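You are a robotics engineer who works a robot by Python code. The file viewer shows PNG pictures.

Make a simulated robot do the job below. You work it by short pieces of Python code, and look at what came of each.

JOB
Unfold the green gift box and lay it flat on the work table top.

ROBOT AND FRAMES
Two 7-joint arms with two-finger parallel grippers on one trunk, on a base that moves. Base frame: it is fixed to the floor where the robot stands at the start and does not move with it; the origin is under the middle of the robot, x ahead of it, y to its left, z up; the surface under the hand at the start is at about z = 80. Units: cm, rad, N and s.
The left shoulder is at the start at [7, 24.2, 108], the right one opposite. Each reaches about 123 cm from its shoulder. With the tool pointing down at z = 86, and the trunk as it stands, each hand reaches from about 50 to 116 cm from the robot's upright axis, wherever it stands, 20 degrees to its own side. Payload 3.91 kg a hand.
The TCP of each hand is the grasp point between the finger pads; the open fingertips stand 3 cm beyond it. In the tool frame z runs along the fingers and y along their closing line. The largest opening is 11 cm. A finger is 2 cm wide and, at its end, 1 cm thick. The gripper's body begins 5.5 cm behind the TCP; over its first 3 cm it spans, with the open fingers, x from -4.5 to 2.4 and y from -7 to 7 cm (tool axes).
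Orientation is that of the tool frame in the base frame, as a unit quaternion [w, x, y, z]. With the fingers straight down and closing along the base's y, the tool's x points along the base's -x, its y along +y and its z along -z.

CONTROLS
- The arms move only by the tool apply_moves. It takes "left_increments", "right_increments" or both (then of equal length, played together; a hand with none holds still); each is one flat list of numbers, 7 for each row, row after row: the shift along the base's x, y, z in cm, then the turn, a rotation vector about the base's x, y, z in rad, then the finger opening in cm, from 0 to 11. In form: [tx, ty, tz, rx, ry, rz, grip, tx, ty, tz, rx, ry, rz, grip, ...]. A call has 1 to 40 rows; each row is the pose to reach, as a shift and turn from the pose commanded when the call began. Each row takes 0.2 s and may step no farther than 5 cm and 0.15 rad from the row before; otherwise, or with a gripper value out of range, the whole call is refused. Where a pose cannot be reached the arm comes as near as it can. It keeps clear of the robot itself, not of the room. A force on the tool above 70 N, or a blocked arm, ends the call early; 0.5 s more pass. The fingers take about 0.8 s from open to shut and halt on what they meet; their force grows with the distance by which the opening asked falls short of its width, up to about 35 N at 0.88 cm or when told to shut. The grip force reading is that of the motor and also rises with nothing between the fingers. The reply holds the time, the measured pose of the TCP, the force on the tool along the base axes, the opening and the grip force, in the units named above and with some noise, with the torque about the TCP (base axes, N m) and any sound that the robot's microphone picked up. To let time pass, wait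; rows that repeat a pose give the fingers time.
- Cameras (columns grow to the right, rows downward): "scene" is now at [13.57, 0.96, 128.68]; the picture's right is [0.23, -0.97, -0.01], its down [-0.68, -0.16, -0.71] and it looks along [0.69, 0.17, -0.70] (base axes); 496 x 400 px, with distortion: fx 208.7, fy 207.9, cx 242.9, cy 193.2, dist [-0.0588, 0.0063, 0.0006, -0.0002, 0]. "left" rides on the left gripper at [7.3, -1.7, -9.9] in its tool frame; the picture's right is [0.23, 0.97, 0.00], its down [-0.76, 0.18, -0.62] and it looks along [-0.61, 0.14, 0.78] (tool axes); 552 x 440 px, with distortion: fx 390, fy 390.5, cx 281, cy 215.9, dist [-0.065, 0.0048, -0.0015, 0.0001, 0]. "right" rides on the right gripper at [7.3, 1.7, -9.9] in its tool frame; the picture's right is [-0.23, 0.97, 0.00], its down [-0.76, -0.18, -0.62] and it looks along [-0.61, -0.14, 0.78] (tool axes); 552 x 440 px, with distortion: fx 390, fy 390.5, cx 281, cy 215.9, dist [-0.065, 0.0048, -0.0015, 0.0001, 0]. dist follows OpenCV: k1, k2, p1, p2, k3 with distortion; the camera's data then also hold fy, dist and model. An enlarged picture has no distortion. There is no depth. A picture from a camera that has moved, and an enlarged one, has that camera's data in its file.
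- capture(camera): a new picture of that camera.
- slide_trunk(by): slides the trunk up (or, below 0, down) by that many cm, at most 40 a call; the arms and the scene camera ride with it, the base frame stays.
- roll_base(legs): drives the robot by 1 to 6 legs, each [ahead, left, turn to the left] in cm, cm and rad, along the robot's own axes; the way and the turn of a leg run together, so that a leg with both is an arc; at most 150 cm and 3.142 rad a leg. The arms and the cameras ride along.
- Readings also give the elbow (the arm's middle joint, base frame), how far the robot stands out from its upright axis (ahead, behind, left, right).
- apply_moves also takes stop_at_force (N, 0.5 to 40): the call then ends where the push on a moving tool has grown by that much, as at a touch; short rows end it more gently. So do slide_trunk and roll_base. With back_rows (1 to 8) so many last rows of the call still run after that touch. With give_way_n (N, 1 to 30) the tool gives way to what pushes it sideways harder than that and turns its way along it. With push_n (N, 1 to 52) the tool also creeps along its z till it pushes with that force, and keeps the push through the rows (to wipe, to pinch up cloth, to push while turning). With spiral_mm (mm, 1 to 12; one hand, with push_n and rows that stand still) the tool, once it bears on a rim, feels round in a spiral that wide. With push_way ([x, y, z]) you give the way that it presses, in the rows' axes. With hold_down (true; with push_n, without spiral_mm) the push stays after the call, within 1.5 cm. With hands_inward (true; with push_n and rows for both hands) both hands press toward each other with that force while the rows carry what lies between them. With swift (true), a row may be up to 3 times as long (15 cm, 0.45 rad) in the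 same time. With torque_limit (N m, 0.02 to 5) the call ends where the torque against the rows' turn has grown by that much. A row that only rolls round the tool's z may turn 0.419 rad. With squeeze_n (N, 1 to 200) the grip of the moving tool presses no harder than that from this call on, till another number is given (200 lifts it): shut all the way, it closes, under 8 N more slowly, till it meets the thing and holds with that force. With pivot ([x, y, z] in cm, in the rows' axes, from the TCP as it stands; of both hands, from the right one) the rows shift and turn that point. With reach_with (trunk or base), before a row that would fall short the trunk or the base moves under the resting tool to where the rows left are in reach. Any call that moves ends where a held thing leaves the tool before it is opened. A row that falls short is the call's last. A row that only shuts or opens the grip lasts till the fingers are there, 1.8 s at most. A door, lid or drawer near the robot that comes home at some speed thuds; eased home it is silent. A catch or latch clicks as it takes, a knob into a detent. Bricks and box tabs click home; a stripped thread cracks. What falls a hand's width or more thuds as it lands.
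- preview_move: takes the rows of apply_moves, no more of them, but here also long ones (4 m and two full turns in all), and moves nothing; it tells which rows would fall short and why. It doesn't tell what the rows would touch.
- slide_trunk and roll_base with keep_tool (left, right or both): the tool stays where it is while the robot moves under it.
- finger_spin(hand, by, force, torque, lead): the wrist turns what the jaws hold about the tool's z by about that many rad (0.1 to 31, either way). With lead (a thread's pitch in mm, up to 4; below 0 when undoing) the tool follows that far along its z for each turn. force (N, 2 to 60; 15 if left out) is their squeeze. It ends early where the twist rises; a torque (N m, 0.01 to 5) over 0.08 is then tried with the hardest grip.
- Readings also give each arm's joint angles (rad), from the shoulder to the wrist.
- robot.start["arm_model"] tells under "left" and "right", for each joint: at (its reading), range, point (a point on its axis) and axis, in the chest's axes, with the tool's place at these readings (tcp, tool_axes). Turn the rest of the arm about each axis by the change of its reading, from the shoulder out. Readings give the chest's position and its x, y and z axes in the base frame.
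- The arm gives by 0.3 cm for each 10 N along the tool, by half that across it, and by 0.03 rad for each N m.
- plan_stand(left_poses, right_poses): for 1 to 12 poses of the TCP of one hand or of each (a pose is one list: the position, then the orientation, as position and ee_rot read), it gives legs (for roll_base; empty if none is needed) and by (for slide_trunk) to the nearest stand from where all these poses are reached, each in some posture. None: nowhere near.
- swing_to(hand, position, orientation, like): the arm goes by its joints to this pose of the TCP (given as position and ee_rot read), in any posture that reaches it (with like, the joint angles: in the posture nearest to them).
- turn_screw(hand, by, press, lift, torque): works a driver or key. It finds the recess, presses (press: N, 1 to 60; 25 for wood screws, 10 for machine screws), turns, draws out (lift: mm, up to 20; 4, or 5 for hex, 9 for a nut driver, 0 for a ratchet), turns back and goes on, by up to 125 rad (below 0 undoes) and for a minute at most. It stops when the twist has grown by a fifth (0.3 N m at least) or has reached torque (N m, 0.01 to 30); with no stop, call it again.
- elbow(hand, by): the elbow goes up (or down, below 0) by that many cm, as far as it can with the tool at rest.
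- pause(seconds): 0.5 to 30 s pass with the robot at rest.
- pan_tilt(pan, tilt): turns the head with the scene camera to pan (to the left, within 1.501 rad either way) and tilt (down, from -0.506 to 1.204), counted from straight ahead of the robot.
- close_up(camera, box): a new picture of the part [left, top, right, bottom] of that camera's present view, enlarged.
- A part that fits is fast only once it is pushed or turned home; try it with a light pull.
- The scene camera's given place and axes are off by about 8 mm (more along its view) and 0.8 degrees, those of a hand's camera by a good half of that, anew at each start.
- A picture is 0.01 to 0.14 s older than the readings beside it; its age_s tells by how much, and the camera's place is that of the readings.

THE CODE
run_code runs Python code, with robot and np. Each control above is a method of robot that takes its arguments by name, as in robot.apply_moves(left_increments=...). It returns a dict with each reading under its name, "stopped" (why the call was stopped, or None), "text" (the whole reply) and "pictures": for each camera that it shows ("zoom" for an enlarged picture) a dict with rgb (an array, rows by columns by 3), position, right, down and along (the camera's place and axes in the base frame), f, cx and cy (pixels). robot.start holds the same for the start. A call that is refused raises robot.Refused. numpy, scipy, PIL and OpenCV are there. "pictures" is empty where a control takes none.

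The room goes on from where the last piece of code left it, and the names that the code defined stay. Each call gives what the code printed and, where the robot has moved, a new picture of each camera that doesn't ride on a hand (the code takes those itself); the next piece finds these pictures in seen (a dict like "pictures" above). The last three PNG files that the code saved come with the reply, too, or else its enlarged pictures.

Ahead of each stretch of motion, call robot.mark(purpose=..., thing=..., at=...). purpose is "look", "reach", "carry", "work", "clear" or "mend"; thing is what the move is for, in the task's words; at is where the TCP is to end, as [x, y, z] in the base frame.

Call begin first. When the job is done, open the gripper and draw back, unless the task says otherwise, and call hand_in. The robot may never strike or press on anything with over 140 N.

Request:
begin()

```text
The code runs in /workdir/runs/start0.
t: 0.0
left_position: [68.58, 38.3, 106.48]
left_ee_rot: [0.001, -0.001, 1.0, 0.001]
left_force: [-0.2, 0.0, 0.6]
left_torque: [0.0, 0.02, -0.02]
left_gripper_width: 10.98
left_finger_force: 0.0
left_joint angles: [1.349, 1.072, -0.951, 1.923, 1.623, -2.0, 0.833]
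left_elbow: [35.17, 70.41, 103.81]
right_position: [67.35, -19.45, 104.69]
right_ee_rot: [0.001, 0.0, 1.0, 0.0]
right_force: [-0.4, 0.1, 0.7]
right_torque: [0.03, -0.02, -0.02]
right_gripper_width: 10.96
right_finger_force: 0.0
right_joint angles: [1.422, 0.777, -1.066, 1.995, -1.504, 1.986, -1.936]
right_elbow: [47.5, -59.85, 104.09]
trunk travel left (down, up): [-52.5, 41.5]
robot x, y, heading: [-0.41, -0.1, -0.002]
stands out: [75.2, 27.0, 79.0, 70.0]
chest position: [-0.1, -0.93, 108.15]
chest axes: [[1.0, 0.0, 0.0007], [0.0, 1.0, 0.0086], [-0.0007, -0.0086, 1.0]]
head pan, tilt: [0.234, 0.78]
at 0 s; pictures: scene
```

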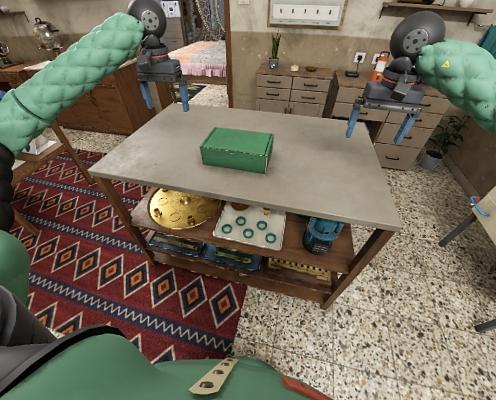

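```python
from PIL import Image
import json
print(robot.start.keys())
r=robot.close_up(camera="scene",box=[180,105,300,195])
z=r['pictures']['zoom']
print({k:v for k,v in z.items() if k!='rgb'}, z['rgb'].shape)
Image.fromarray(z['rgb']).save('z0.png')
z0=z
for c in ['left','right']:
    r=robot.capture(camera=c)
    p=r['pictures'][c]
    print({k:v for k,v in p.items() if k!='rgb'})
    Image.fromarray(p['rgb']).save(c+'0.png')
    globals()[c+'0']=p
print({k:v for k,v in robot.start['pictures']['scene'].items() if k!='rgb'})
print(robot.start['arm_model'])
```

```text
dict_keys(['stopped', 'text', 't', 'left_position', 'left_ee_rot', 'left_force', 'left_torque', 'left_gripper_width', 'left_finger_force', 'left_joint angles', 'left_elbow', 'right_position', 'right_ee_rot', 'right_force', 'right_torque', 'right_gripper_width', 'right_finger_force', 'right_joint angles', 'right_elbow', 'trunk travel left (down, up)', 'robot x, y, heading', 'stands out', 'chest position', 'chest axes', 'head pan, tilt', 'pictures', 'arm_model'])
{'position': array([ 13.57,   0.96, 128.68]), 'right': array([ 0.2316, -0.9728, -0.0082]), 'down': array([-0.6841, -0.1569, -0.7123]), 'along': array([ 0.6916,  0.1706, -0.7018]), 'f': 848.9, 'cx': 260.1, 'cy': 376.3, 'age_s': 0.045} (394, 496, 3)
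{'position': array([ 61.13,  36.64, 116.37]), 'right': array([-0.2284,  0.9735,  0.0011]), 'down': array([0.7616, 0.178 , 0.6232]), 'along': array([ 0.6066,  0.1432, -0.782 ]), 'f': 390.0, 'cx': 281.0, 'cy': 215.9, 'fy': 390.5, 'dist': array([-0.065 ,  0.0048, -0.0015,  0.0001,  0.    ]), 'model': 'radial', 'age_s': 0.04}
{'position': array([ 60.09, -17.65, 114.7 ]), 'right': array([0.2281, 0.9736, 0.    ]), 'down': array([ 0.762 , -0.1785,  0.6224]), 'along': array([ 0.6061, -0.142 , -0.7827]), 'f': 390.0, 'cx': 281.0, 'cy': 215.9, 'fy': 390.5, 'dist': array([-0.065 ,  0.0048, -0.0015,  0.0001,  0.    ]), 'model': 'radial', 'age_s': 0.037}
{'position': array([ 13.57,   0.96, 128.68]), 'right': array([ 0.2316, -0.9728, -0.0082]), 'down': array([-0.6841, -0.1569, -0.7123]), 'along': array([ 0.6916,  0.1706, -0.7018]), 'f': 208.7, 'cx': 242.9, 'cy': 193.2, 'fy': 207.9, 'dist': array([-0.0588,  0.0063,  0.0006, -0.0002,  0.    ]), 'model': 'radial', 'age_s': 0.045}
{'left': {'at': [1.34966, 1.07128, -0.95051, 1.92335, 1.62351, -2.00032, 0.83217], 'range': [[-1.15192, 2.96706], [-0.40143, 2.56563], [-2.56563, 2.56563], [0.03491, 2.51327], [-2.86234, 2.86234], [-2.00713, 2.00713], [-3.00197, 3.00197]], 'point': [[7.08, 16.51, -0.21], [7.08, 25.18, -0.29], [14.66, 39.4, -2.12], [35.41, 71.16, -4.86], [47.88, 63.1, 2.09], [68.67, 40.52, 16.58], [68.67, 40.43, 11.08]], 'axis': [[0.0, -1.0, 0.0086], [0.2201, 0.0084, 0.9755], [-0.4672, -0.8769, 0.1129], [0.3187, -0.2862, -0.9036], [-0.6126, 0.6652, -0.4268], [-0.7391, -0.6736, 0.011], [0.0004, 0.0159, 0.9999]], 'slides': [False, False, False, False, False, False, False], 'tcp': [68.67, 40.21, -2.42], 'tool_axes': [[-1.0, -0.0004, 0.0004], [-0.0005, 0.9999, -0.0159], [-0.0004, -0.0159, -0.9999]]}, 'right': {'at': [1.42297, 0.77615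, -1.06675, 1.99509, -1.50482, 1.98566, -1.93592], 'range': [[-1.15192, 2.96706], [-0.40143, 2.56563], [-2.56563, 2.56563], [0.03491, 2.51327], [-2.86234, 2.86234], [-2.00713, 2.00713], [-3.00197, 3.00197]], 'point': [[7.08, -14.66, 0.05], [7.08, -23.32, 0.13], [18.53, -34.7, -1.49], [47.76, -58.93, -3.84], [56.41, -46.58, 2.61], [67.53, -17.35, 15.81], [67.53, -17.44, 10.31]], 'axis': [[0.0, -1.0, 0.0086], [-0.148, -0.0085, -0.9889], [0.7057, -0.7015, -0.0996], [-0.2051, -0.3368, 0.919], [0.3275, 0.8612, 0.3887], [-0.9338, 0.3576, -0.0057], [-0.0003, -0.0166, -0.9999]], 'slides': [False, False, False, False, False, False, False], 'tcp': [67.52, -17.66, -3.19], 'tool_axes': [[-1.0, 0.0006, 0.0003], [0.0006, 0.9999, -0.0166], [-0.0003, -0.0166, -0.9999]]}}
at 0 s; pictures: z0.png, left0.png, right0.png
```

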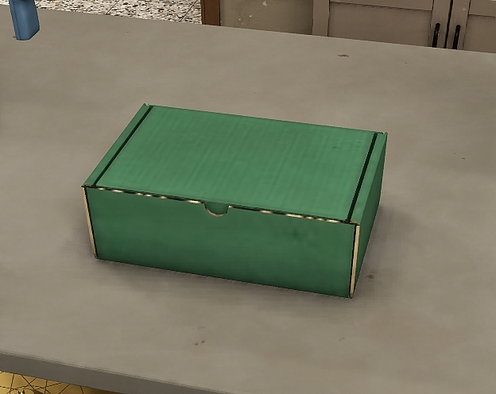

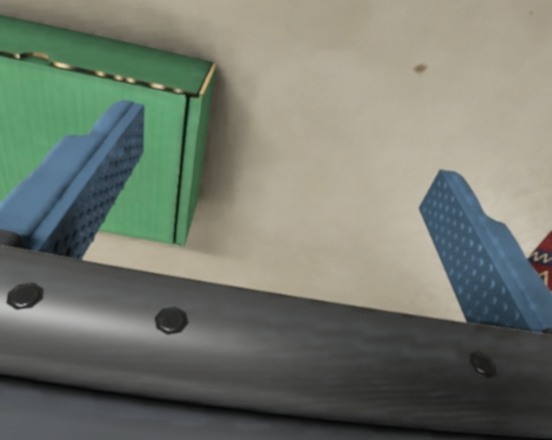

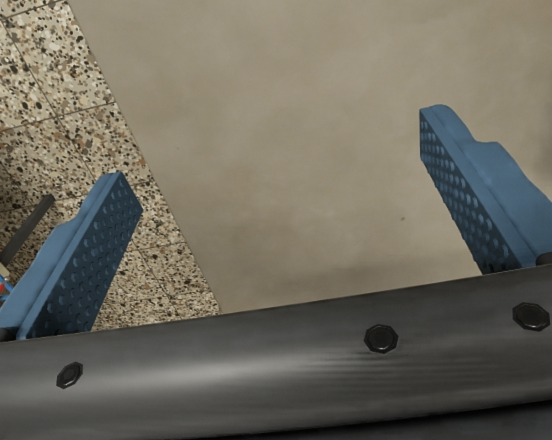

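```python
def zoom(cam,box,name):
    r=robot.close_up(camera=cam,box=box)
    z=r['pictures']['zoom']
    Image.fromarray(z['rgb']).save(name+'.png')
    return z
z1=zoom('scene',[195,120,277,186],'z1')
z2=zoom('left',[0,10,250,210],'z2')
z3=zoom('left',[120,40,240,136],'z3')
for z in (z1,z2,z3): print({k:v for k,v in z.items() if k!='rgb'}, z['rgb'].shape)
```

```text
{'position': array([ 13.57,   0.96, 128.68]), 'right': array([ 0.2316, -0.9728, -0.0082]), 'down': array([-0.6841, -0.1569, -0.7123]), 'along': array([ 0.6916,  0.1706, -0.7018]), 'f': 1225.9, 'cx': 288.8, 'cy': 436.5, 'age_s': 0.045} (394, 496, 3)
{'position': array([ 61.13,  36.64, 116.37]), 'right': array([-0.2284,  0.9735,  0.0011]), 'down': array([0.7616, 0.178 , 0.6232]), 'along': array([ 0.6066,  0.1432, -0.782 ]), 'f': 810.6, 'cx': 616.3, 'cy': 452.3, 'age_s': 0.04} (443, 552, 3)
{'position': array([ 61.13,  36.64, 116.37]), 'right': array([-0.2284,  0.9735,  0.0011]), 'down': array([0.7616, 0.178 , 0.6232]), 'along': array([ 0.6066,  0.1432, -0.782 ]), 'f': 1732.1, 'cx': 733.5, 'cy': 798.0, 'age_s': 0.04} (443, 552, 3)
at 0 s; pictures: z1.png, z2.png, z3.png
```

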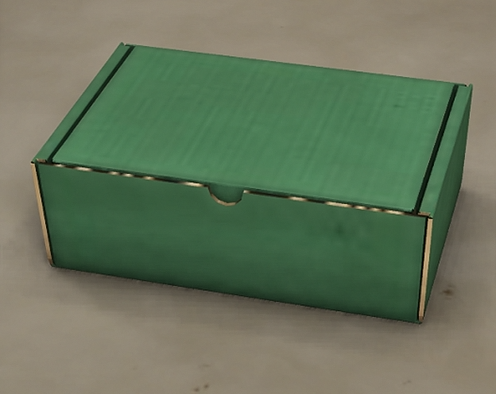

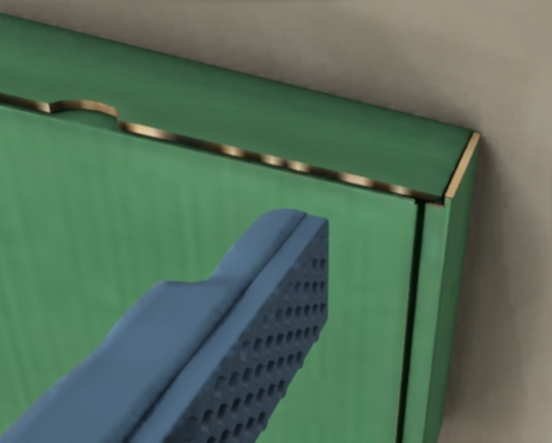

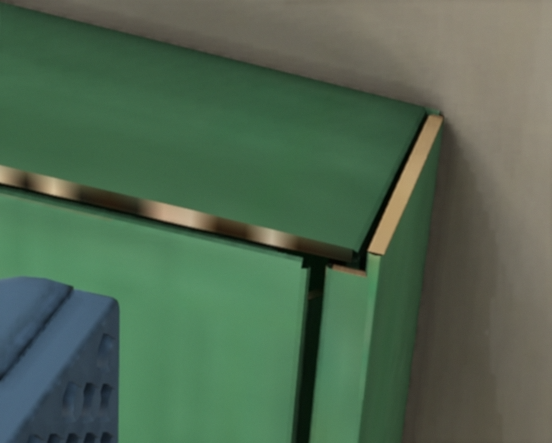

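```python
import cv2
from scipy.spatial.transform import Rotation as Rot
np.set_printoptions(precision=2,suppress=True,linewidth=150)
def ray(p,u,v):
    if 'dist' in p and p.get('dist') is not None:
        K=np.array([[p['f'],0,p['cx']],[0,p.get('fy',p['f']),p['cy']],[0,0,1]])
        x,y=cv2.undistortPoints(np.array([[[u,v]]],float),K,np.array(p['dist'],float))[0,0]
    else:
        x=(u-p['cx'])/p['f'];y=(v-p['cy'])/p['f']
    d=np.array(p['right'])*x+np.array(p['down'])*y+np.array(p['along'])
    return np.array(p['position'],float),d/np.linalg.norm(d)
def atz(p,u,v,z):
    o,d=ray(p,u,v); return o+d*(z-o[2])/d[2]
def atplane(p,u,v,p0,n):
    o,d=ray(p,u,v); return o+d*np.dot(np.array(p0)-o,n)/np.dot(d,n)
def tri(*obs):
    A=np.zeros((3,3));b=np.zeros(3);rs=[]
    for p,u,v in obs:
        o,d=ray(p,u,v);M=np.eye(3)-np.outer(d,d);A+=M;b+=M@o;rs.append((o,M))
    X=np.linalg.solve(A,b)
    return X,[round(float(np.linalg.norm(M@(X-o))),2) for o,M in rs]
def proj(p,X):
    X=np.atleast_2d(np.array(X,float))-np.array(p['position'])
    c=np.stack([X@np.array(p['right']),X@np.array(p['down']),X@np.array(p['along'])],1)
    K=np.array([[p['f'],0,p['cx']],[0,p.get('fy',p['f']),p['cy']],[0,0,1]])
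    d=np.array(p['dist'],float) if p.get('dist') is not None else np.zeros(5)
    return cv2.projectPoints(c,np.zeros(3),np.zeros(3),K,d)[0][:,0]
print('FLT',tri((z1,32,161),(z2,446,203)))
print('FLB',tri((z1,51,265),(z2,478,133)))
print('BLT',tri((z1,123,42),(left0,185,245)))
print('notch',tri((z1,227,204),(z2,86,101)))
for z in (80,):
    print('FLB',atz(z1,51,265,z),'FRB',atz(z1,421,323,z))
sc=robot.start['pictures']['scene']
for uv in [(88,170),(400,228),(365,122),(170,104)]:
    print(atz(sc,*uv,80))
Image.fromarray(sc['rgb']).resize((1488,1200),Image.LANCZOS).save('s.png')
```

```text
FLT (array([74.17, 32.72, 87.17]), [0.58, 0.58])
FLB (array([74.09, 32.76, 79.21]), [0.67, 0.67])
BLT (array([91.4 , 32.72, 86.33]), [0.75, 0.75])
notch (array([73.72, 19.85, 86.17]), [0.46, 0.46])
FLB [73.75 31.86 80.  ] FRB [73.2   7.09 80.  ]
[60.66 75.23 80.  ]
[ 57.71 -35.08  80.  ]
[128.13 -37.46  80.  ]
[127.72  74.51  80.  ]
at 0 s; pictures: s.png
```

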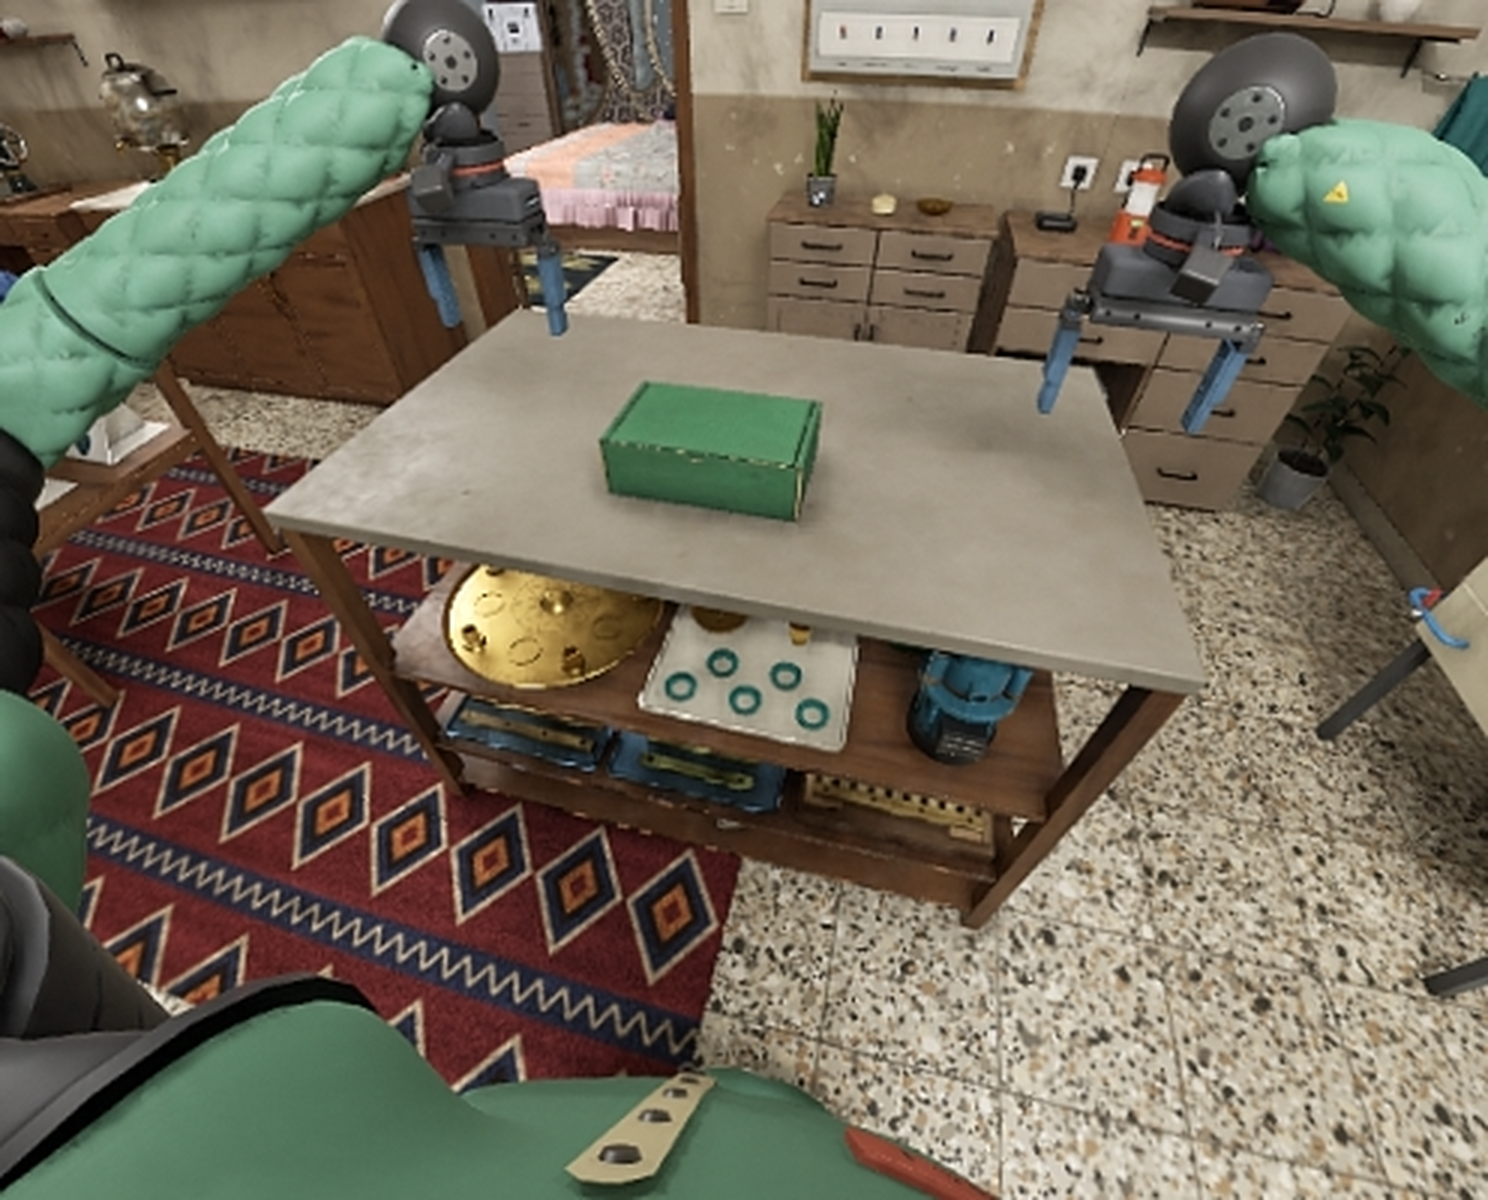

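```python
z4=zoom('left',[0,20,92,94],'z4')
z5=zoom('left',[130,180,222,254],'z5')
z6=zoom('scene',[195,120,277,186],'z6')
Image.fromarray(z6['rgb'][130:260,150:310]).resize((1120,910),Image.BICUBIC).save('z6.png')
```

```text
at 0 s; pictures: z4.png, z5.png, z6.png
```

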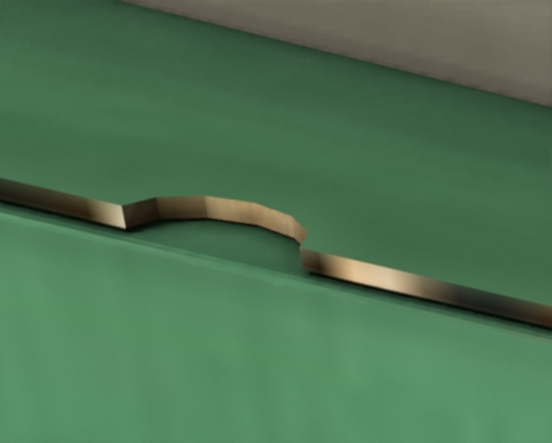

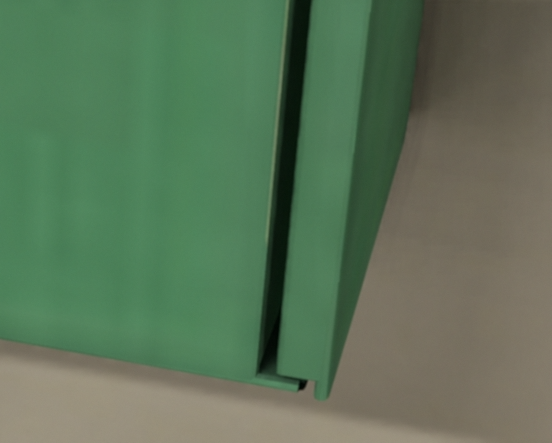

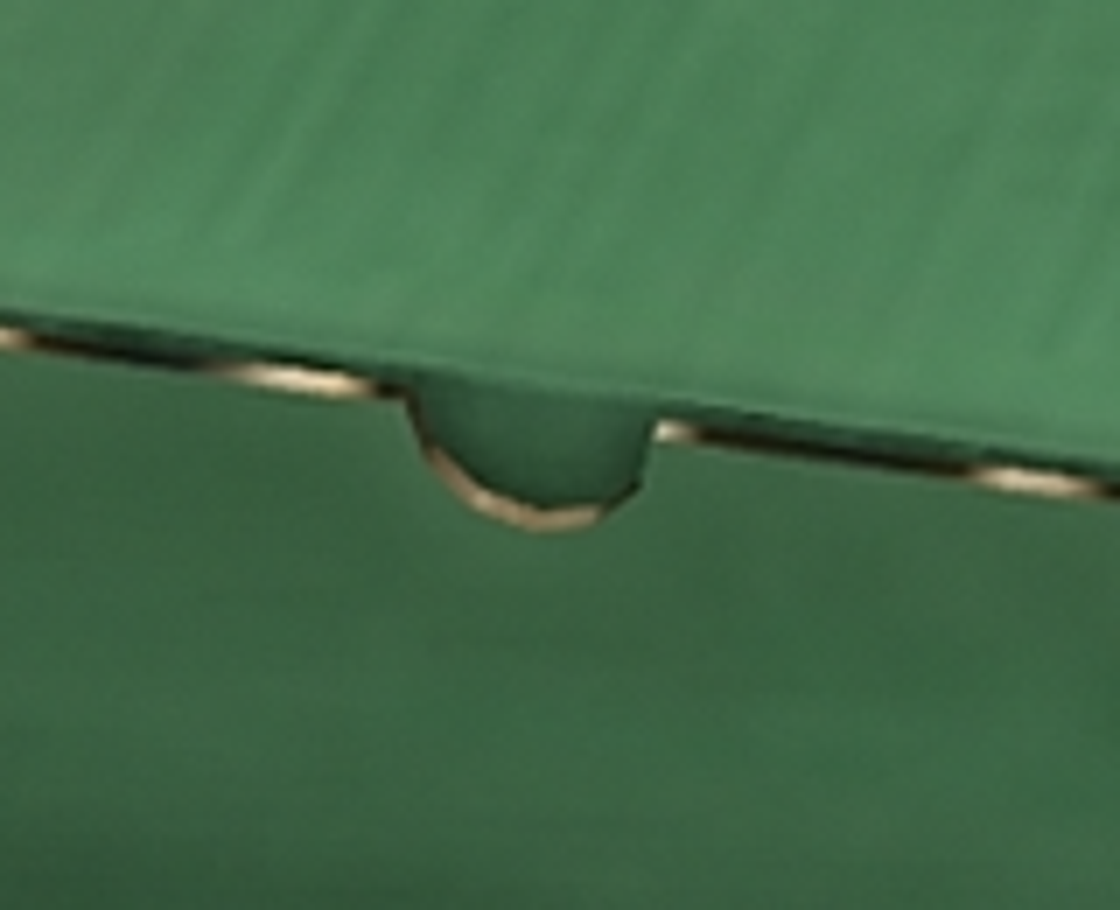

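```python
def unit(v): v=np.array(v,float); return v/np.linalg.norm(v)
def frame(z,x):
    z=unit(z); x=np.array(x,float); x=unit(x-z*np.dot(x,z)); return Rot.from_matrix(np.stack([x,np.cross(z,x),z],1))
def q_of(R): q=R.as_quat(); return [float(q[3]),float(q[0]),float(q[1]),float(q[2])]
def R_of(q): return Rot.from_quat([q[1],q[2],q[3],q[0]])
def pose(p,R): return [float(a) for a in p]+q_of(R)
D=frame([0,0,-1],[-1,0,0])
L=[pose([72,20,89],frame([.87,0,-.5],[0,0,1])),pose([72,20,89],frame([.87,0,-.5],[0,0,-1])),pose([118,20,83],D),pose([67,25,83],D),pose([82,49,83],D),pose([82,32,90],frame([0,-.5,-.87],[0,1,0]))]
Rr=[pose([82,7,90],frame([0,.5,-.87],[0,-1,0])),pose([108,5,83],D),pose([67,12,83],D),pose([82,-9,83],D)]
print(robot.plan_stand(left_poses=L,right_poses=Rr)['text'])
# box dims from scene cam
FLB=atz(z1,51,265,80);FRB=atz(z1,421,323,80)
n=unit(np.cross(FRB-FLB,[0,0,1]));print(n)
for nm,uv in dict(FLT=(32,161),FRT=(432,215),notchL=(208,186),notchR=(244,190),notchB=(227,205)).items(): print(nm,atplane(z1,*uv,FLB,n))
for nm,uv in dict(BLT=(123,42),BRT=(472,85),lidFL=(52,160),lidFR=(413,210),lidBL=(135,46),lidBR=(454,83)).items(): print(nm,atz(z1,*uv,87.9))
print('left cam')
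F=atz(z3,443,116,80);print(F, atz(z2,0,13,80))
n2=unit(np.cross(atz(z2,0,13,80)-F,[0,0,1]));print(n2)
print(atplane(z3,381,254,F,n2),atplane(z4,122,205,F,n2),atplane(z4,305,250,F,n2),atplane(z4,215,196,F,n2))
for nm,(p,uv) in dict(outF=(z3,(381,254)),inF=(z3,(327,268)),lidF=(z3,(305,268)),outB=(z5,(329,398)),inB=(z5,(279,375)),lidB=(z5,(257,374))).items(): print(nm,atz(p,*uv,87.7))
```

```text
legs: [[30.0, 15.0, 0.0]]
by: 20.0
[-1.    0.02  0.  ]
FLT [73.75 31.9  87.9 ]
FRT [73.19  7.   88.04]
notchL [73.49 20.55 87.88]
notchR [73.44 18.3  87.95]
notchB [73.47 19.41 86.71]
BLT [89.72 31.46 87.9 ]
BRT [88.98  6.7  87.9 ]
lidFL [74.12 30.73 87.9 ]
lidFR [73.66  8.18 87.9 ]
lidBL [89.34 30.45 87.9 ]
lidBR [88.99  7.91 87.9 ]
left cam
[73.34 33.45 80.  ] [73.06 14.13 80.  ]
[-1.    0.01  0.  ]
[73.34 33.37 87.52] [73.14 19.79 87.6 ] [73.17 22.07 87.65] [73.15 20.45 86.59]
outF [73.26 33.39 87.7 ]
inF [73.72 32.52 87.7 ]
lidF [73.8  32.16 87.7 ]
outB [89.48 33.34 87.7 ]
inB [89.13 32.48 87.7 ]
lidB [89.19 32.11 87.7 ]
at 0 s; pictures: scene
```

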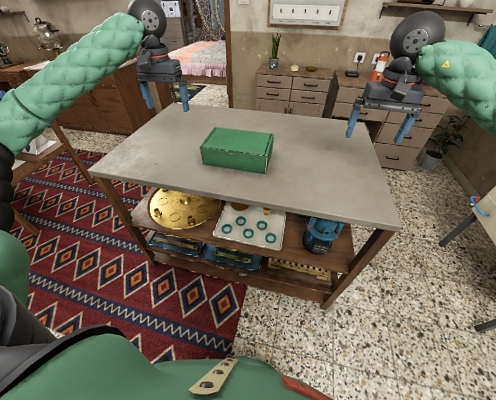

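```python
from scipy.optimize import least_squares
AM=robot.start['arm_model']
def fk(hand,q,chest,CR=np.eye(3),allp=False):
    m=AM[hand];R=np.eye(3);t=np.zeros(3);pts=[]
    for i in range(7):
        p=np.array(m['point'][i]);a=unit(m['axis'][i])
        pts.append(R@p+t)
        Ri=Rot.from_rotvec(a*(q[i]-m['at'][i])).as_matrix()
        t=t+R@(p-Ri@p);R=R@Ri
    P=R@np.array(m['tcp'])+t;T=R@np.array(m['tool_axes']).T
    if allp: return [CR@p+chest for p in pts]+[CR@P+chest]
    return CR@P+chest,CR@T
st=robot.start
CR0=np.array(st['chest axes']).T
print(fk('left',st['left_joint angles'],np.array(st['chest position']),CR0))
def ik(hand,p,R,chest,q0,w=0.02):
    rg=np.array(AM[hand]['range']);q0=np.clip(q0,rg[:,0]+.031,rg[:,1]-.031)
    def f(q):
        P,T=fk(hand,q,chest,CR0)
        return np.r_[(P-p),30*Rot.from_matrix(T@R.as_matrix().T).as_rotvec(),w*(q-q0)]
    s=least_squares(f,q0,bounds=(rg[:,0]+.03,rg[:,1]-.03),max_nfev=60)
    return s.x,np.linalg.norm(s.fun[:3]),np.linalg.norm(s.fun[3:6])/30
for chest in ([15,19,123],[25,19,128],[20,19,128]):
    print('chest',chest)
    for hand,PP in (('left',L),('right',Rr)):
        for ps in PP:
            q,e1,e2=ik(hand,np.array(ps[:3]),R_of(ps[3:]),np.array(chest,float),np.array(st[hand+'_joint angles']))
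            print(hand,ps[:3],q,round(e1,2),round(e2,2),fk(hand,q,np.array(chest,float),CR0,True)[3])
```

```text
(array([ 68.58,  39.35, 106.06]), array([[-1.  , -0.  , -0.  ],
       [-0.  ,  1.  , -0.01],
       [ 0.  , -0.01, -1.  ]]))
chest [15, 19, 123]
left [72.0, 20.0, 89.0] [ 0.35  0.4  -1.    2.33  2.75  1.62  0.98] 0.0 0.0 [41.6  62.36 75.75]
left [72.0, 20.0, 89.0] [ 0.71  0.53 -1.34  2.33 -0.22 -1.74  1.33] 0.0 0.0 [54.09 68.62 86.66]
left [118.0, 20.0, 83.0] [ 1.28  0.05 -1.32  0.64  1.21 -1.47  0.56] 0.0 0.0 [ 74.25  43.5  108.24]
left [67.0, 25.0, 83.0] [ 0.88  0.64 -1.3   2.22  1.04 -1.75  1.45] 0.0 0.0 [57.8  73.67 94.78]
left [82.0, 49.0, 83.0] [ 0.94  0.98 -1.2   1.97  1.19 -1.55  0.93] 0.0 0.0 [ 49.57  87.06 104.39]
left [82.0, 32.0, 90.0] [ 0.91  0.84 -1.08  2.01  1.44 -1.27 -0.56] 0.0 0.0 [ 53.61  82.29 100.76]
right [82.0, 7.0, 90.0] [ 2.02  0.62 -2.54  2.13 -1.94  0.27 -2.97] 3.27 0.21 [ 64.17 -34.13 139.63]
right [108.0, 5.0, 83.0] [ 1.2   0.48 -1.34  1.24 -1.9   1.52 -2.4 ] 0.0 0.0 [ 68.8  -25.89 105.89]
right [67.0, 12.0, 83.0] [ 0.96  0.72 -1.38  2.24 -2.06  1.67 -1.69] 0.0 0.0 [ 57.93 -37.14  98.92]
right [82.0, -9.0, 83.0] [ 0.99  0.98 -1.26  1.97 -1.93  1.52 -2.19] 0.0 0.0 [ 50.14 -47.43 105.8 ]
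chest [25, 19, 128]
left [72.0, 20.0, 89.0] [ 0.15  0.43 -1.09  2.4   2.53  1.59  1.02] 0.0 0.0 [41.58 63.58 78.22]
left [72.0, 20.0, 89.0] [ 0.64  0.54 -1.54  2.4  -0.41 -1.83  1.43] 0.0 0.0 [60.99 68.91 89.33]
left [118.0, 20.0, 83.0] [ 1.15  0.24 -1.32  1.08  1.15 -1.5   0.81] 0.0 0.0 [ 81.2   53.56 107.03]
left [67.0, 25.0, 83.0] [ 0.73  0.66 -1.37  2.34  0.87 -1.76  1.54] 0.0 0.0 [62.8  74.4  95.06]
left [82.0, 49.0, 83.0] [ 0.82  1.07 -1.25  2.14  1.09 -1.47  1.04] 0.0 0.0 [ 54.06  89.95 108.95]
left [82.0, 32.0, 90.0] [ 0.84  0.94 -1.19  2.19  1.33 -1.14 -0.46] 0.0 0.0 [ 58.84  85.83 105.87]
right [82.0, 7.0, 90.0] [ 1.93  0.69 -2.54  2.24 -2.03  0.32 -2.97] 1.7 0.1 [ 73.48 -37.1  140.18]
right [108.0, 5.0, 83.0] [ 1.1   0.59 -1.36  1.51 -1.95  1.49 -2.25] 0.0 0.0 [ 74.21 -31.55 107.38]
right [67.0, 12.0, 83.0] [ 0.84  0.74 -1.47  2.36 -2.24  1.66 -1.57] 0.0 0.0 [ 63.95 -37.92  99.75]
right [82.0, -9.0, 83.0] [ 0.92  1.08 -1.37  2.14 -2.03  1.42 -2.08] 0.0 0.0 [ 55.3  -50.35 111.15]
chest [20, 19, 128]
left [72.0, 20.0, 89.0] [ 0.29  0.46 -1.11  2.34  2.65  1.6   1.08] 0.0 0.0 [42.96 64.97 80.46]
left [72.0, 20.0, 89.0] [ 0.64  0.55 -1.45  2.34 -0.35 -1.74  1.4 ] 0.0 0.0 [56.29 69.3  89.81]
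left [118.0, 20.0, 83.0] [ 1.18  0.15 -1.29  0.86  1.14 -1.48  0.68] 0.0 0.0 [ 77.37  48.57 108.2 ]
left [67.0, 25.0, 83.0] [ 0.78  0.65 -1.34  2.26  0.92 -1.73  1.48] 0.0 0.0 [59.48 74.18 96.5 ]
left [82.0, 49.0, 83.0] [ 0.85  1.02 -1.23  2.04  1.12 -1.48  0.98] 0.0 0.0 [ 51.6   88.29 108.17]
left [82.0, 32.0, 90.0] [ 0.86  0.89 -1.16  2.08  1.37 -1.17 -0.53] 0.0 0.0 [ 55.78  84.08 105.08]
right [82.0, 7.0, 90.0] [ 1.93  0.65 -2.54  2.16 -2.01  0.28 -2.97] 2.29 0.14 [ 69.64 -35.34 140.76]
right [108.0, 5.0, 83.0] [ 1.13  0.53 -1.36  1.36 -1.94  1.48 -2.33] 0.0 0.0 [ 71.32 -28.53 108.04]
right [67.0, 12.0, 83.0] [ 0.88  0.73 -1.44  2.28 -2.18  1.63 -1.64] 0.0 0.0 [ 60.31 -37.61 100.97]
right [82.0, -9.0, 83.0] [ 0.95  1.03 -1.35  2.04 -2.    1.43 -2.14] 0.0 0.0 [ 52.76 -48.75 110.45]
at 0 s; pictures: none, as the robot has not moved
```

```python
S={}
def upd(r,show=True):
    global S
    S=r
    if show: rep(r)
    return r
def rep(r):
    print('t',r['t'],'stopped',r['stopped'])
    for h in ('left','right'):
        if h+'_position' in r:
            print(h,np.array(r[h+'_position']),'z',R_of(r[h+'_ee_rot']).as_matrix()[:,2],'F',r[h+'_force'],'T',r[h+'_torque'],'w',r[h+'_gripper_width'],'gf',r[h+'_finger_force'],'q',np.array(r[h+'_joint angles']),'el',np.array(r[h+'_elbow']))
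    for l in r['text'].split('\n'):
        if any(k in l.lower() for k in ('sound','heard','click','thud','short','crack','microphone')): print('>>',l)
robot.mark(purpose="reach",thing="green gift box",at=[86.6,58.3,126.5])
r=robot.slide_trunk(by=20)
r=robot.roll_base(legs=[[18,20,0]])
print(r['text']); upd(r,False)
def cap(c,name=None):
    p=robot.capture(camera=c)['pictures'][c]
    if name: Image.fromarray(p['rgb']).save(name+'.png')
    return p
sc1=cap('scene')
uv=proj(sc1,[81,20.5,84])[0];print(uv)
za=zoom('scene',[int(uv[0]-45),int(uv[1]-36),int(uv[0]+45),int(uv[1]+36)],'za')
r1=cap('right','r1');l1=cap('left','l1')
```

```text
t: 5.8
left_position: [86.0, 58.72, 126.51]
left_ee_rot: [0.0, -0.003, 1.0, 0.0]
left_force: [0.0, -0.2, 0.3]
left_torque: [-0.01, 0.03, -0.01]
left_gripper_width: 10.98
left_finger_force: 0.1
left_joint angles: [1.349, 1.073, -0.948, 1.923, 1.623, -2.002, 0.829]
left_elbow: [52.77, 90.31, 124.04]
right_position: [85.11, 0.86, 124.64]
right_ee_rot: [0.001, -0.002, 1.0, 0.0]
right_force: [-0.5, -0.1, -0.3]
right_torque: [-0.01, -0.01, -0.06]
right_gripper_width: 10.96
right_finger_force: 0.0
right_joint angles: [1.422, 0.771, -1.065, 1.995, -1.504, 1.988, -1.932]
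right_elbow: [65.69, -39.51, 123.61]
trunk travel left (down, up): [-72.4, 21.6]
robot x, y, heading: [17.75, 19.79, 0.003]
stands out: [75.1, 27.0, 78.9, 70.0]
chest position: [17.53, 18.9, 128.05]
chest axes: [[1.0, 0.0036, 0.0005], [-0.0036, 1.0, 0.0081], [-0.0005, -0.0081, 1.0]]
head pan, tilt: [0.234, 0.78]
[275.72 224.56]
at 6 s; pictures: scene, za.png, r1.png, l1.png
```

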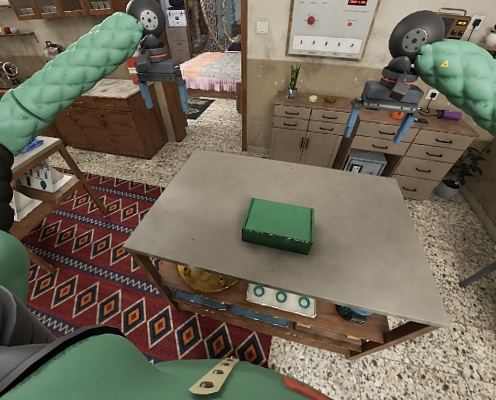

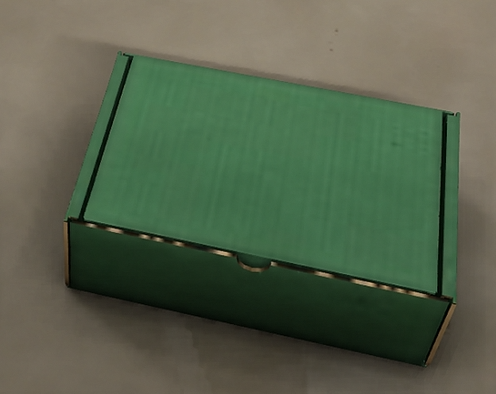

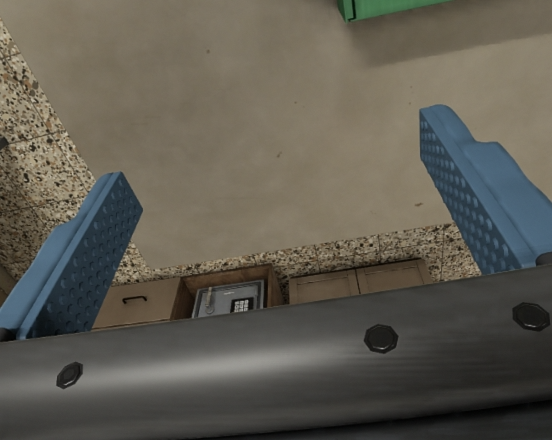

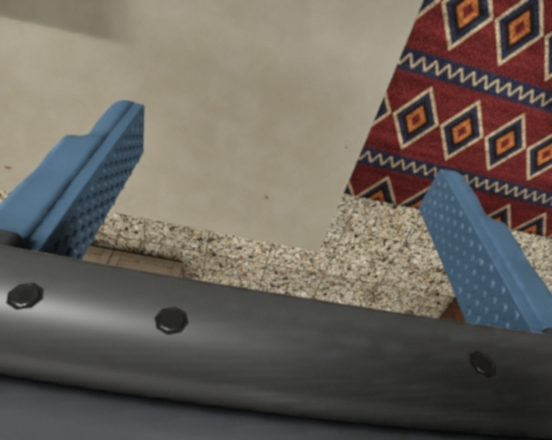

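```python
def tp(r,h): return np.array(r[h+'_position']),R_of(r[h+'_ee_rot'])
for h,p in (('left',l1),('right',r1)):
    P,R=tp(S,h);w=S[h+'_gripper_width']
    pts=[P+R.apply([sx,sy*w/2,3]) for sy in (-1,1) for sx in (1,-1)]
    print(h,proj(p,pts).round(1).tolist(),'scene',proj(sc1,pts).round(1).tolist())
def big(p,box,s):
    return Image.fromarray(p['rgb']).crop(box).resize(((box[2]-box[0])*s,(box[3]-box[1])*s),Image.BICUBIC)
im=Image.new('RGB',(1200,1200))
im.paste(big(l1,(85,80,185,180),6),(0,0));im.paste(big(l1,(390,150,490,250),6),(600,0))
im.paste(big(r1,(70,150,170,250),6),(0,600));im.paste(big(r1,(390,80,490,180),6),(600,600))
im.save('f.png')
zl=zoom('scene',[125,60,208,127],'zl');zr=zoom('scene',[335,90,418,157],'zr')
```

```text
left [[133.3, 103.4], [133.2, 153.0], [426.3, 165.2], [404.9, 205.6]] scene [[179.5, 111.6], [182.5, 108.9], [146.8, 109.0], [150.4, 106.5]]
right [[138.9, 164.7], [159.8, 204.6], [426.0, 103.5], [426.5, 152.3]] scene [[390.7, 142.6], [388.6, 138.6], [346.4, 137.0], [345.4, 133.3]]
at 6 s; pictures: f.png, zl.png, zr.png
```

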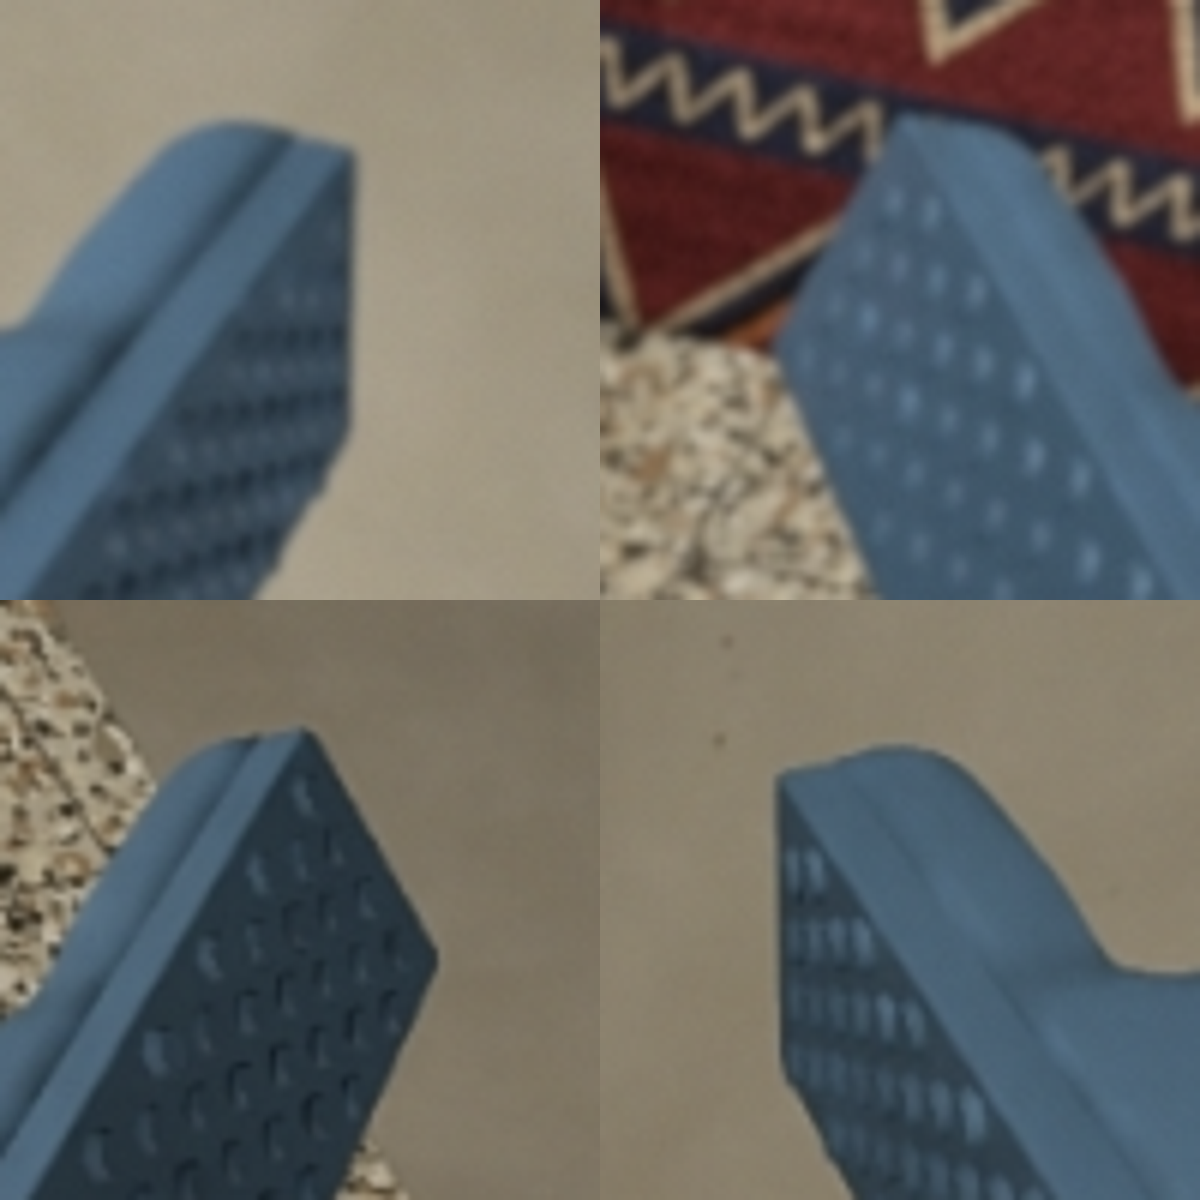

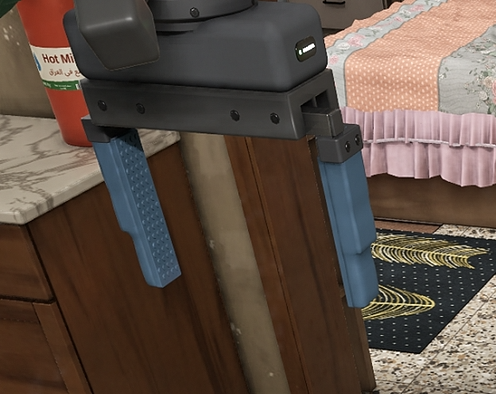

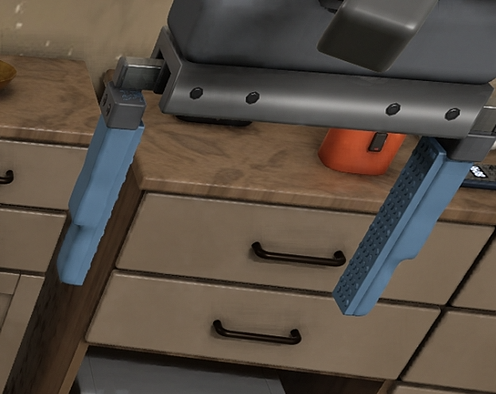

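```python
CAL={'scene':np.zeros(6),'left':np.zeros(6),'right':np.zeros(6)}
def corr(p,c):
    M=np.stack([p['right'],p['down'],p['along']],1).astype(float)
    U,_,Vt=np.linalg.svd(M);M=U@Vt
    M2=M@Rot.from_rotvec(c[3:]).as_matrix()
    q=dict(p);q['position']=np.array(p['position'])+M@c[:3];q['right'],q['down'],q['along']=M2.T
    return q
OBS=[] # (cam,pic,uv,point or name,sigma_px)
def tipc(r,h,sx,sy):
    P,R=tp(r,h);return P+R.apply([sx,sy*r[h+'_gripper_width']/2,3])
for sx,sy,uv in [(1,-1,(143.8,104.5)),(-1,-1,(143,151.5)),(1,1,(440.3,168.3)),(-1,1,(418.7,207.5))]: OBS.append(('left',l1,uv,tipc(S,'left',sx,sy),1.5))
for sx,sy,uv in [(1,-1,(120.5,170.7)),(-1,-1,(142.5,209.8)),(1,1,(419.2,108.7)),(-1,1,(420,157))]: OBS.append(('right',r1,uv,tipc(S,'right',sx,sy),1.5))
for sx,sy,uv in [(1,1,(162,287)),(-1,1,(181,275)),(1,-1,(350,306))]: OBS.append(('scene',zl,uv,tipc(S,'left',sx,sy),3))
for sx,sy,uv in [(1,-1,(345,314)),(-1,-1,(332,295)),(1,1,(83,284))]: OBS.append(('scene',zr,uv,tipc(S,'right',sx,sy),3))
for p,c,d in [(z1,'scene',dict(FLT=(31,161),FLB=(51,265),FRB=(422,323),FRT=(433,215),BRT=(472,85),BLT=(122,42),NL=(208,186),NR=(244,190))),
              (za,'scene',dict(FLT=(64,220),FLB=(66,287),FRB=(427,366),FRT=(456,303),BRT=(460,112),BLT=(119,51),NL=(236,255),NR=(271,263))),
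              (z3,'left',dict(FLT=(381,254),FLB=(443,116))),(z5,'left',dict(BLT=(329,398))),(z4,'left',dict(NL=(305,250),NR=(122,205))),(r1,'right',dict(BRT=(346,22)))]:
    for k,uv in d.items(): OBS.append((c,p,uv,k,2 if p['f']<1500 else 4))
def bpt(b,k):
    cx,cy,yaw,zt,W,Dp,H,nw,nh,nx=b
    if k[0]=='N': l=[-Dp/2+nx,nw/2*(1 if k[1]=='L' else -1),nh]
    else: l=[-Dp/2 if k[0]=='F' else Dp/2, W/2 if k[1]=='L' else -W/2, H if k[2]=='T' else 0]
    return Rot.from_rotvec([0,0,yaw]).apply(l)+[cx,cy,zt]
def bundle(b0):
    def f(x):
        C={'scene':x[:6],'left':x[6:12],'right':x[12:18]};b=x[18:];res=[]
        for c,p,uv,k,s in OBS:
            X=bpt(b,k) if isinstance(k,str) else k
            res+=list((proj(corr(p,C[c]),X)[0]-uv)/s)
        res+=list(x[:3]/[.5,.5,.8])+list(x[3:6]/.01)
        for o in (6,12): res+=list(x[o:o+3]/.35)+list(x[o+3:o+6]/.006)
        return np.array(res)
    s=least_squares(f,np.r_[np.zeros(18),b0],x_scale=np.r_[[1,1,1,.01,.01,.01]*3,1,1,.01,np.ones(7)])
    CAL.update(scene=s.x[:6],left=s.x[6:12],right=s.x[12:18])
    cov=np.linalg.inv(s.jac.T@s.jac)
    print(np.round(s.fun,1));print({k:np.round(v,3).tolist() for k,v in CAL.items()});print(np.round(s.x[18:],3).tolist(),np.sqrt(np.diag(cov))[18:])
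    return s.x[18:]
B=bundle([81.3,20.5,0,80,25,16.2,7.8,2.3,7.7,0])
for k in ('FLT','FRT','BLT','BRT','NL','NR'): print(k,bpt(B,k))
```

```text
[ 0.5 -1.1  0.4  1.1  0.  -0.8 -0.8  0.3  0.1 -0.5  0.7  0.7 -0.3 -0.9 -0.3  0.5  0.7 -0.1  0.9 -0.8 -1.1 -0.3 -0.4 -0.  -0.  -1.1  0.9  0.6  0.4
  0.2 -0.4 -0.1  0.2 -0.3 -0.7  0.9  0.1 -0.8 -0.5  0.1 -0.2  0.3 -0.2  0.8  0.3 -0.2  0.  -0.7  0.4  0.1 -0.4 -0.4 -0.3  0.2  0.2 -0.1 -0.   0.7
  0.1  0.4  0.2  0.8  1.  -1.2 -0.5 -0.3 -0.4  0.1 -0.4  0.7  0.1  0.3 -0.5 -0.1  0.1 -0.  -0.9 -0.8 -0.9 -0.1  0.6  0.3 -1.3 -1.1  1.2 -0.9  1.7
 -0.3  0.6 -0.3]
{'scene': [-0.24, -0.053, 0.054, -0.0, -0.009, -0.008], 'left': [-0.32, -0.036, 0.194, 0.002, -0.008, -0.006], 'right': [0.422, -0.313, 0.583, -0.002, 0.004, -0.002]}
[81.253, 20.363, -0.007, 80.017, 24.885, 15.968, 7.86, 2.253, 7.791, 0.01] [0.13 0.06 0.   0.16 0.08 0.11 0.12 0.06 0.14 0.08]
FLT [73.36 32.86 87.88]
FRT [73.18  7.98 87.88]
BLT [89.33 32.75 87.88]
BRT [89.15  7.86 87.88]
NL [73.29 21.55 87.81]
NR [73.27 19.29 87.81]
at 6 s; pictures: none, as the robot has not moved
```

```python
from scipy.spatial.transform import Slerp
def C(p,c): return corr(p,CAL[c])
print('lid FL',tri((C(z3,'left'),305,268),(C(za,'scene'),82,220),(C(z1,'scene'),52,161)))
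print('lid BL',tri((C(z5,'left'),257,374),(C(za,'scene'),133,56),(C(z1,'scene'),135,46)))
print('strip FL in',tri((C(z3,'left'),327,268),(C(za,'scene'),77,217)))
CMD={h:[*tp(S,h),S[h+'_gripper_width']] for h in ('left','right')}
for h in CMD: CMD[h][2]=11.
def sync(h):
    CMD[h][0],CMD[h][1]=tp(S,h)
def path(h,wps,v=4.0,w=0.13,n=None,ease=True,smooth=0):
    """wps: list of (pos,R,grip); returns list of poses"""
    P=[np.array(CMD[h][0],float)];Rs=[CMD[h][1]];G=[CMD[h][2]]
    for wp in wps:
        P.append(P[-1] if wp[0] is None else np.array(wp[0],float));Rs.append(Rs[-1] if wp[1] is None else wp[1]);G.append(G[-1] if len(wp)<3 or wp[2] is None else wp[2])
    c=[0]
    for i in range(1,len(P)):
        c.append(c[-1]+max(np.linalg.norm(P[i]-P[i-1])/v,(Rs[i]*Rs[i-1].inv()).magnitude()/w,abs(G[i]-G[i-1])/4,1e-3))
    c=np.array(c)
    if n is None: n=int(np.ceil(c[-1]+(2 if ease and c[-1]>2 else 0)))
    n=max(n,1)
    wt=np.ones(n)
    if ease and n>=5: wt[0]=wt[-1]=.35;wt[1]=wt[-2]=.75
    s=np.minimum(np.cumsum(wt)/wt.sum()*c[-1],c[-1])
    sl=Slerp(c,Rot.concatenate(Rs));P=np.array(P)
    out=[[np.array([np.interp(t,c,P[:,k]) for k in range(3)]),sl(t),float(np.interp(t,c,G))] for t in s]
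    for _ in range(smooth):
        pp=[P[0]]+[o[0].copy() for o in out]
        for i in range(n-1): out[i][0]=.25*pp[i]+.5*pp[i+1]+.25*pp[i+2]
    return out
def rows(h,ps):
    o=[]
    for p,R,g in ps: o+=[*(p-CMD[h][0]),*(R*CMD[h][1].inv()).as_rotvec(),float(np.clip(g,0,11))]
    return [round(float(a),4) for a in o]
def go(left=None,right=None,preview=False,show=True,**kw):
    PS={h:p for h,p in (('left',left),('right',right)) if p}
    n=max(len(p) for p in PS.values())
    for h in PS: PS[h]=PS[h]+[PS[h][-1]]*(n-len(PS[h]))
    a={h+'_increments':rows(h,PS[h]) for h in PS}
    if preview:
        r=robot.preview_move(**a);print(n,'rows',r['text']);return r
    r=robot.apply_moves(**a,**kw);upd(r,show)
    for h in PS:
        CMD[h]=[np.array(PS[h][-1][0]),PS[h][-1][1],PS[h][-1][2]]
        if r['stopped'] or 'push_n' in kw or 'give_way_n' in kw: sync(h)
    return r
def tcp_for(pt,R,loc): return np.array(pt,float)-R.apply(loc)
d=np.radians
RLh=frame([0,-np.sin(d(25)),-np.cos(d(25))],[0,1,0])
xr=[0,np.cos(d(30)),np.sin(d(30))]
zr_=np.cos(d(20))*np.array([0,np.sin(d(30)),-np.cos(d(30))])+np.array([np.sin(d(20)),0,0])
RRn=frame(zr_,xr);print(RRn.as_matrix())
pl=tcp_for([81.3,33.0,87.85+2.0],RLh,[0,0,3])
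pr=tcp_for([72.3,20.3,89.0],RRn,[-1,-5.5,3])
print(pl,pr)
PL=path('left',[(pl,RLh,11)]);PR=path('right',[(pr,RRn,11)])
n=max(len(PL),len(PR));PL=path('left',[(pl,RLh,11)],n=n);PR=path('right',[(pr,RRn,11)],n=n)
go(PL,PR,preview=True)
```

```text
lid FL (array([73.75, 31.69, 87.84]), [0.12, 0.12, 0.0])
lid BL (array([89.03, 31.6 , 87.89]), [0.04, 0.03, 0.02])
strip FL in (array([73.59, 32.05, 88.18]), [0.04, 0.04])
[[-0.    0.94  0.34]
 [ 0.87 -0.17  0.47]
 [ 0.5   0.3  -0.81]]
[81.3  34.27 92.57] [76.44 18.82 93.57]
16 rows every row is in reach
at 6 s; pictures: scene
```

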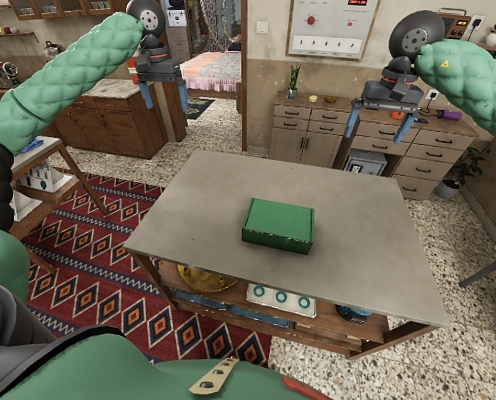

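```python
robot.mark(purpose="reach",thing="gift box side wall (left hand) and lid notch (right hand)",at=list(pr))
go(PL,PR)
r2=C(cap('right','r2'),'right');l2=C(cap('left','l2'),'left')
def zs(X,half=42,name='zs'):
    p=cap('scene');uv=proj(C(p,'scene'),X)[0]
    return C(zoom('scene',[int(uv[0]-half),int(uv[1]-half*.8),int(uv[0]+half),int(uv[1]+half*.8)],name),'scene')
s2=zs([78,22,88])
```

```text
t 10.1 stopped None
left [81.41 34.31 92.43] z [ 0.   -0.42 -0.91] F [-0.1, -1.1, -0.5] T [-0.02, 0.0, 0.0] w 10.98 gf 0.2 q [ 0.96  0.92 -1.22  2.06  1.41 -1.22 -0.54] el [ 54.05  85.39 108.68]
right [76.6  18.98 93.42] z [ 0.34  0.47 -0.81] F [-1.2, -0.1, 0.0] T [0.03, 0.02, -0.01] w 10.96 gf 0.1 q [ 0.86  0.72 -1.23  2.25 -2.35  1.21 -0.07] el [ 57.74 -37.31 100.74]
at 10 s; pictures: scene, r2.png, l2.png, zs.png
```

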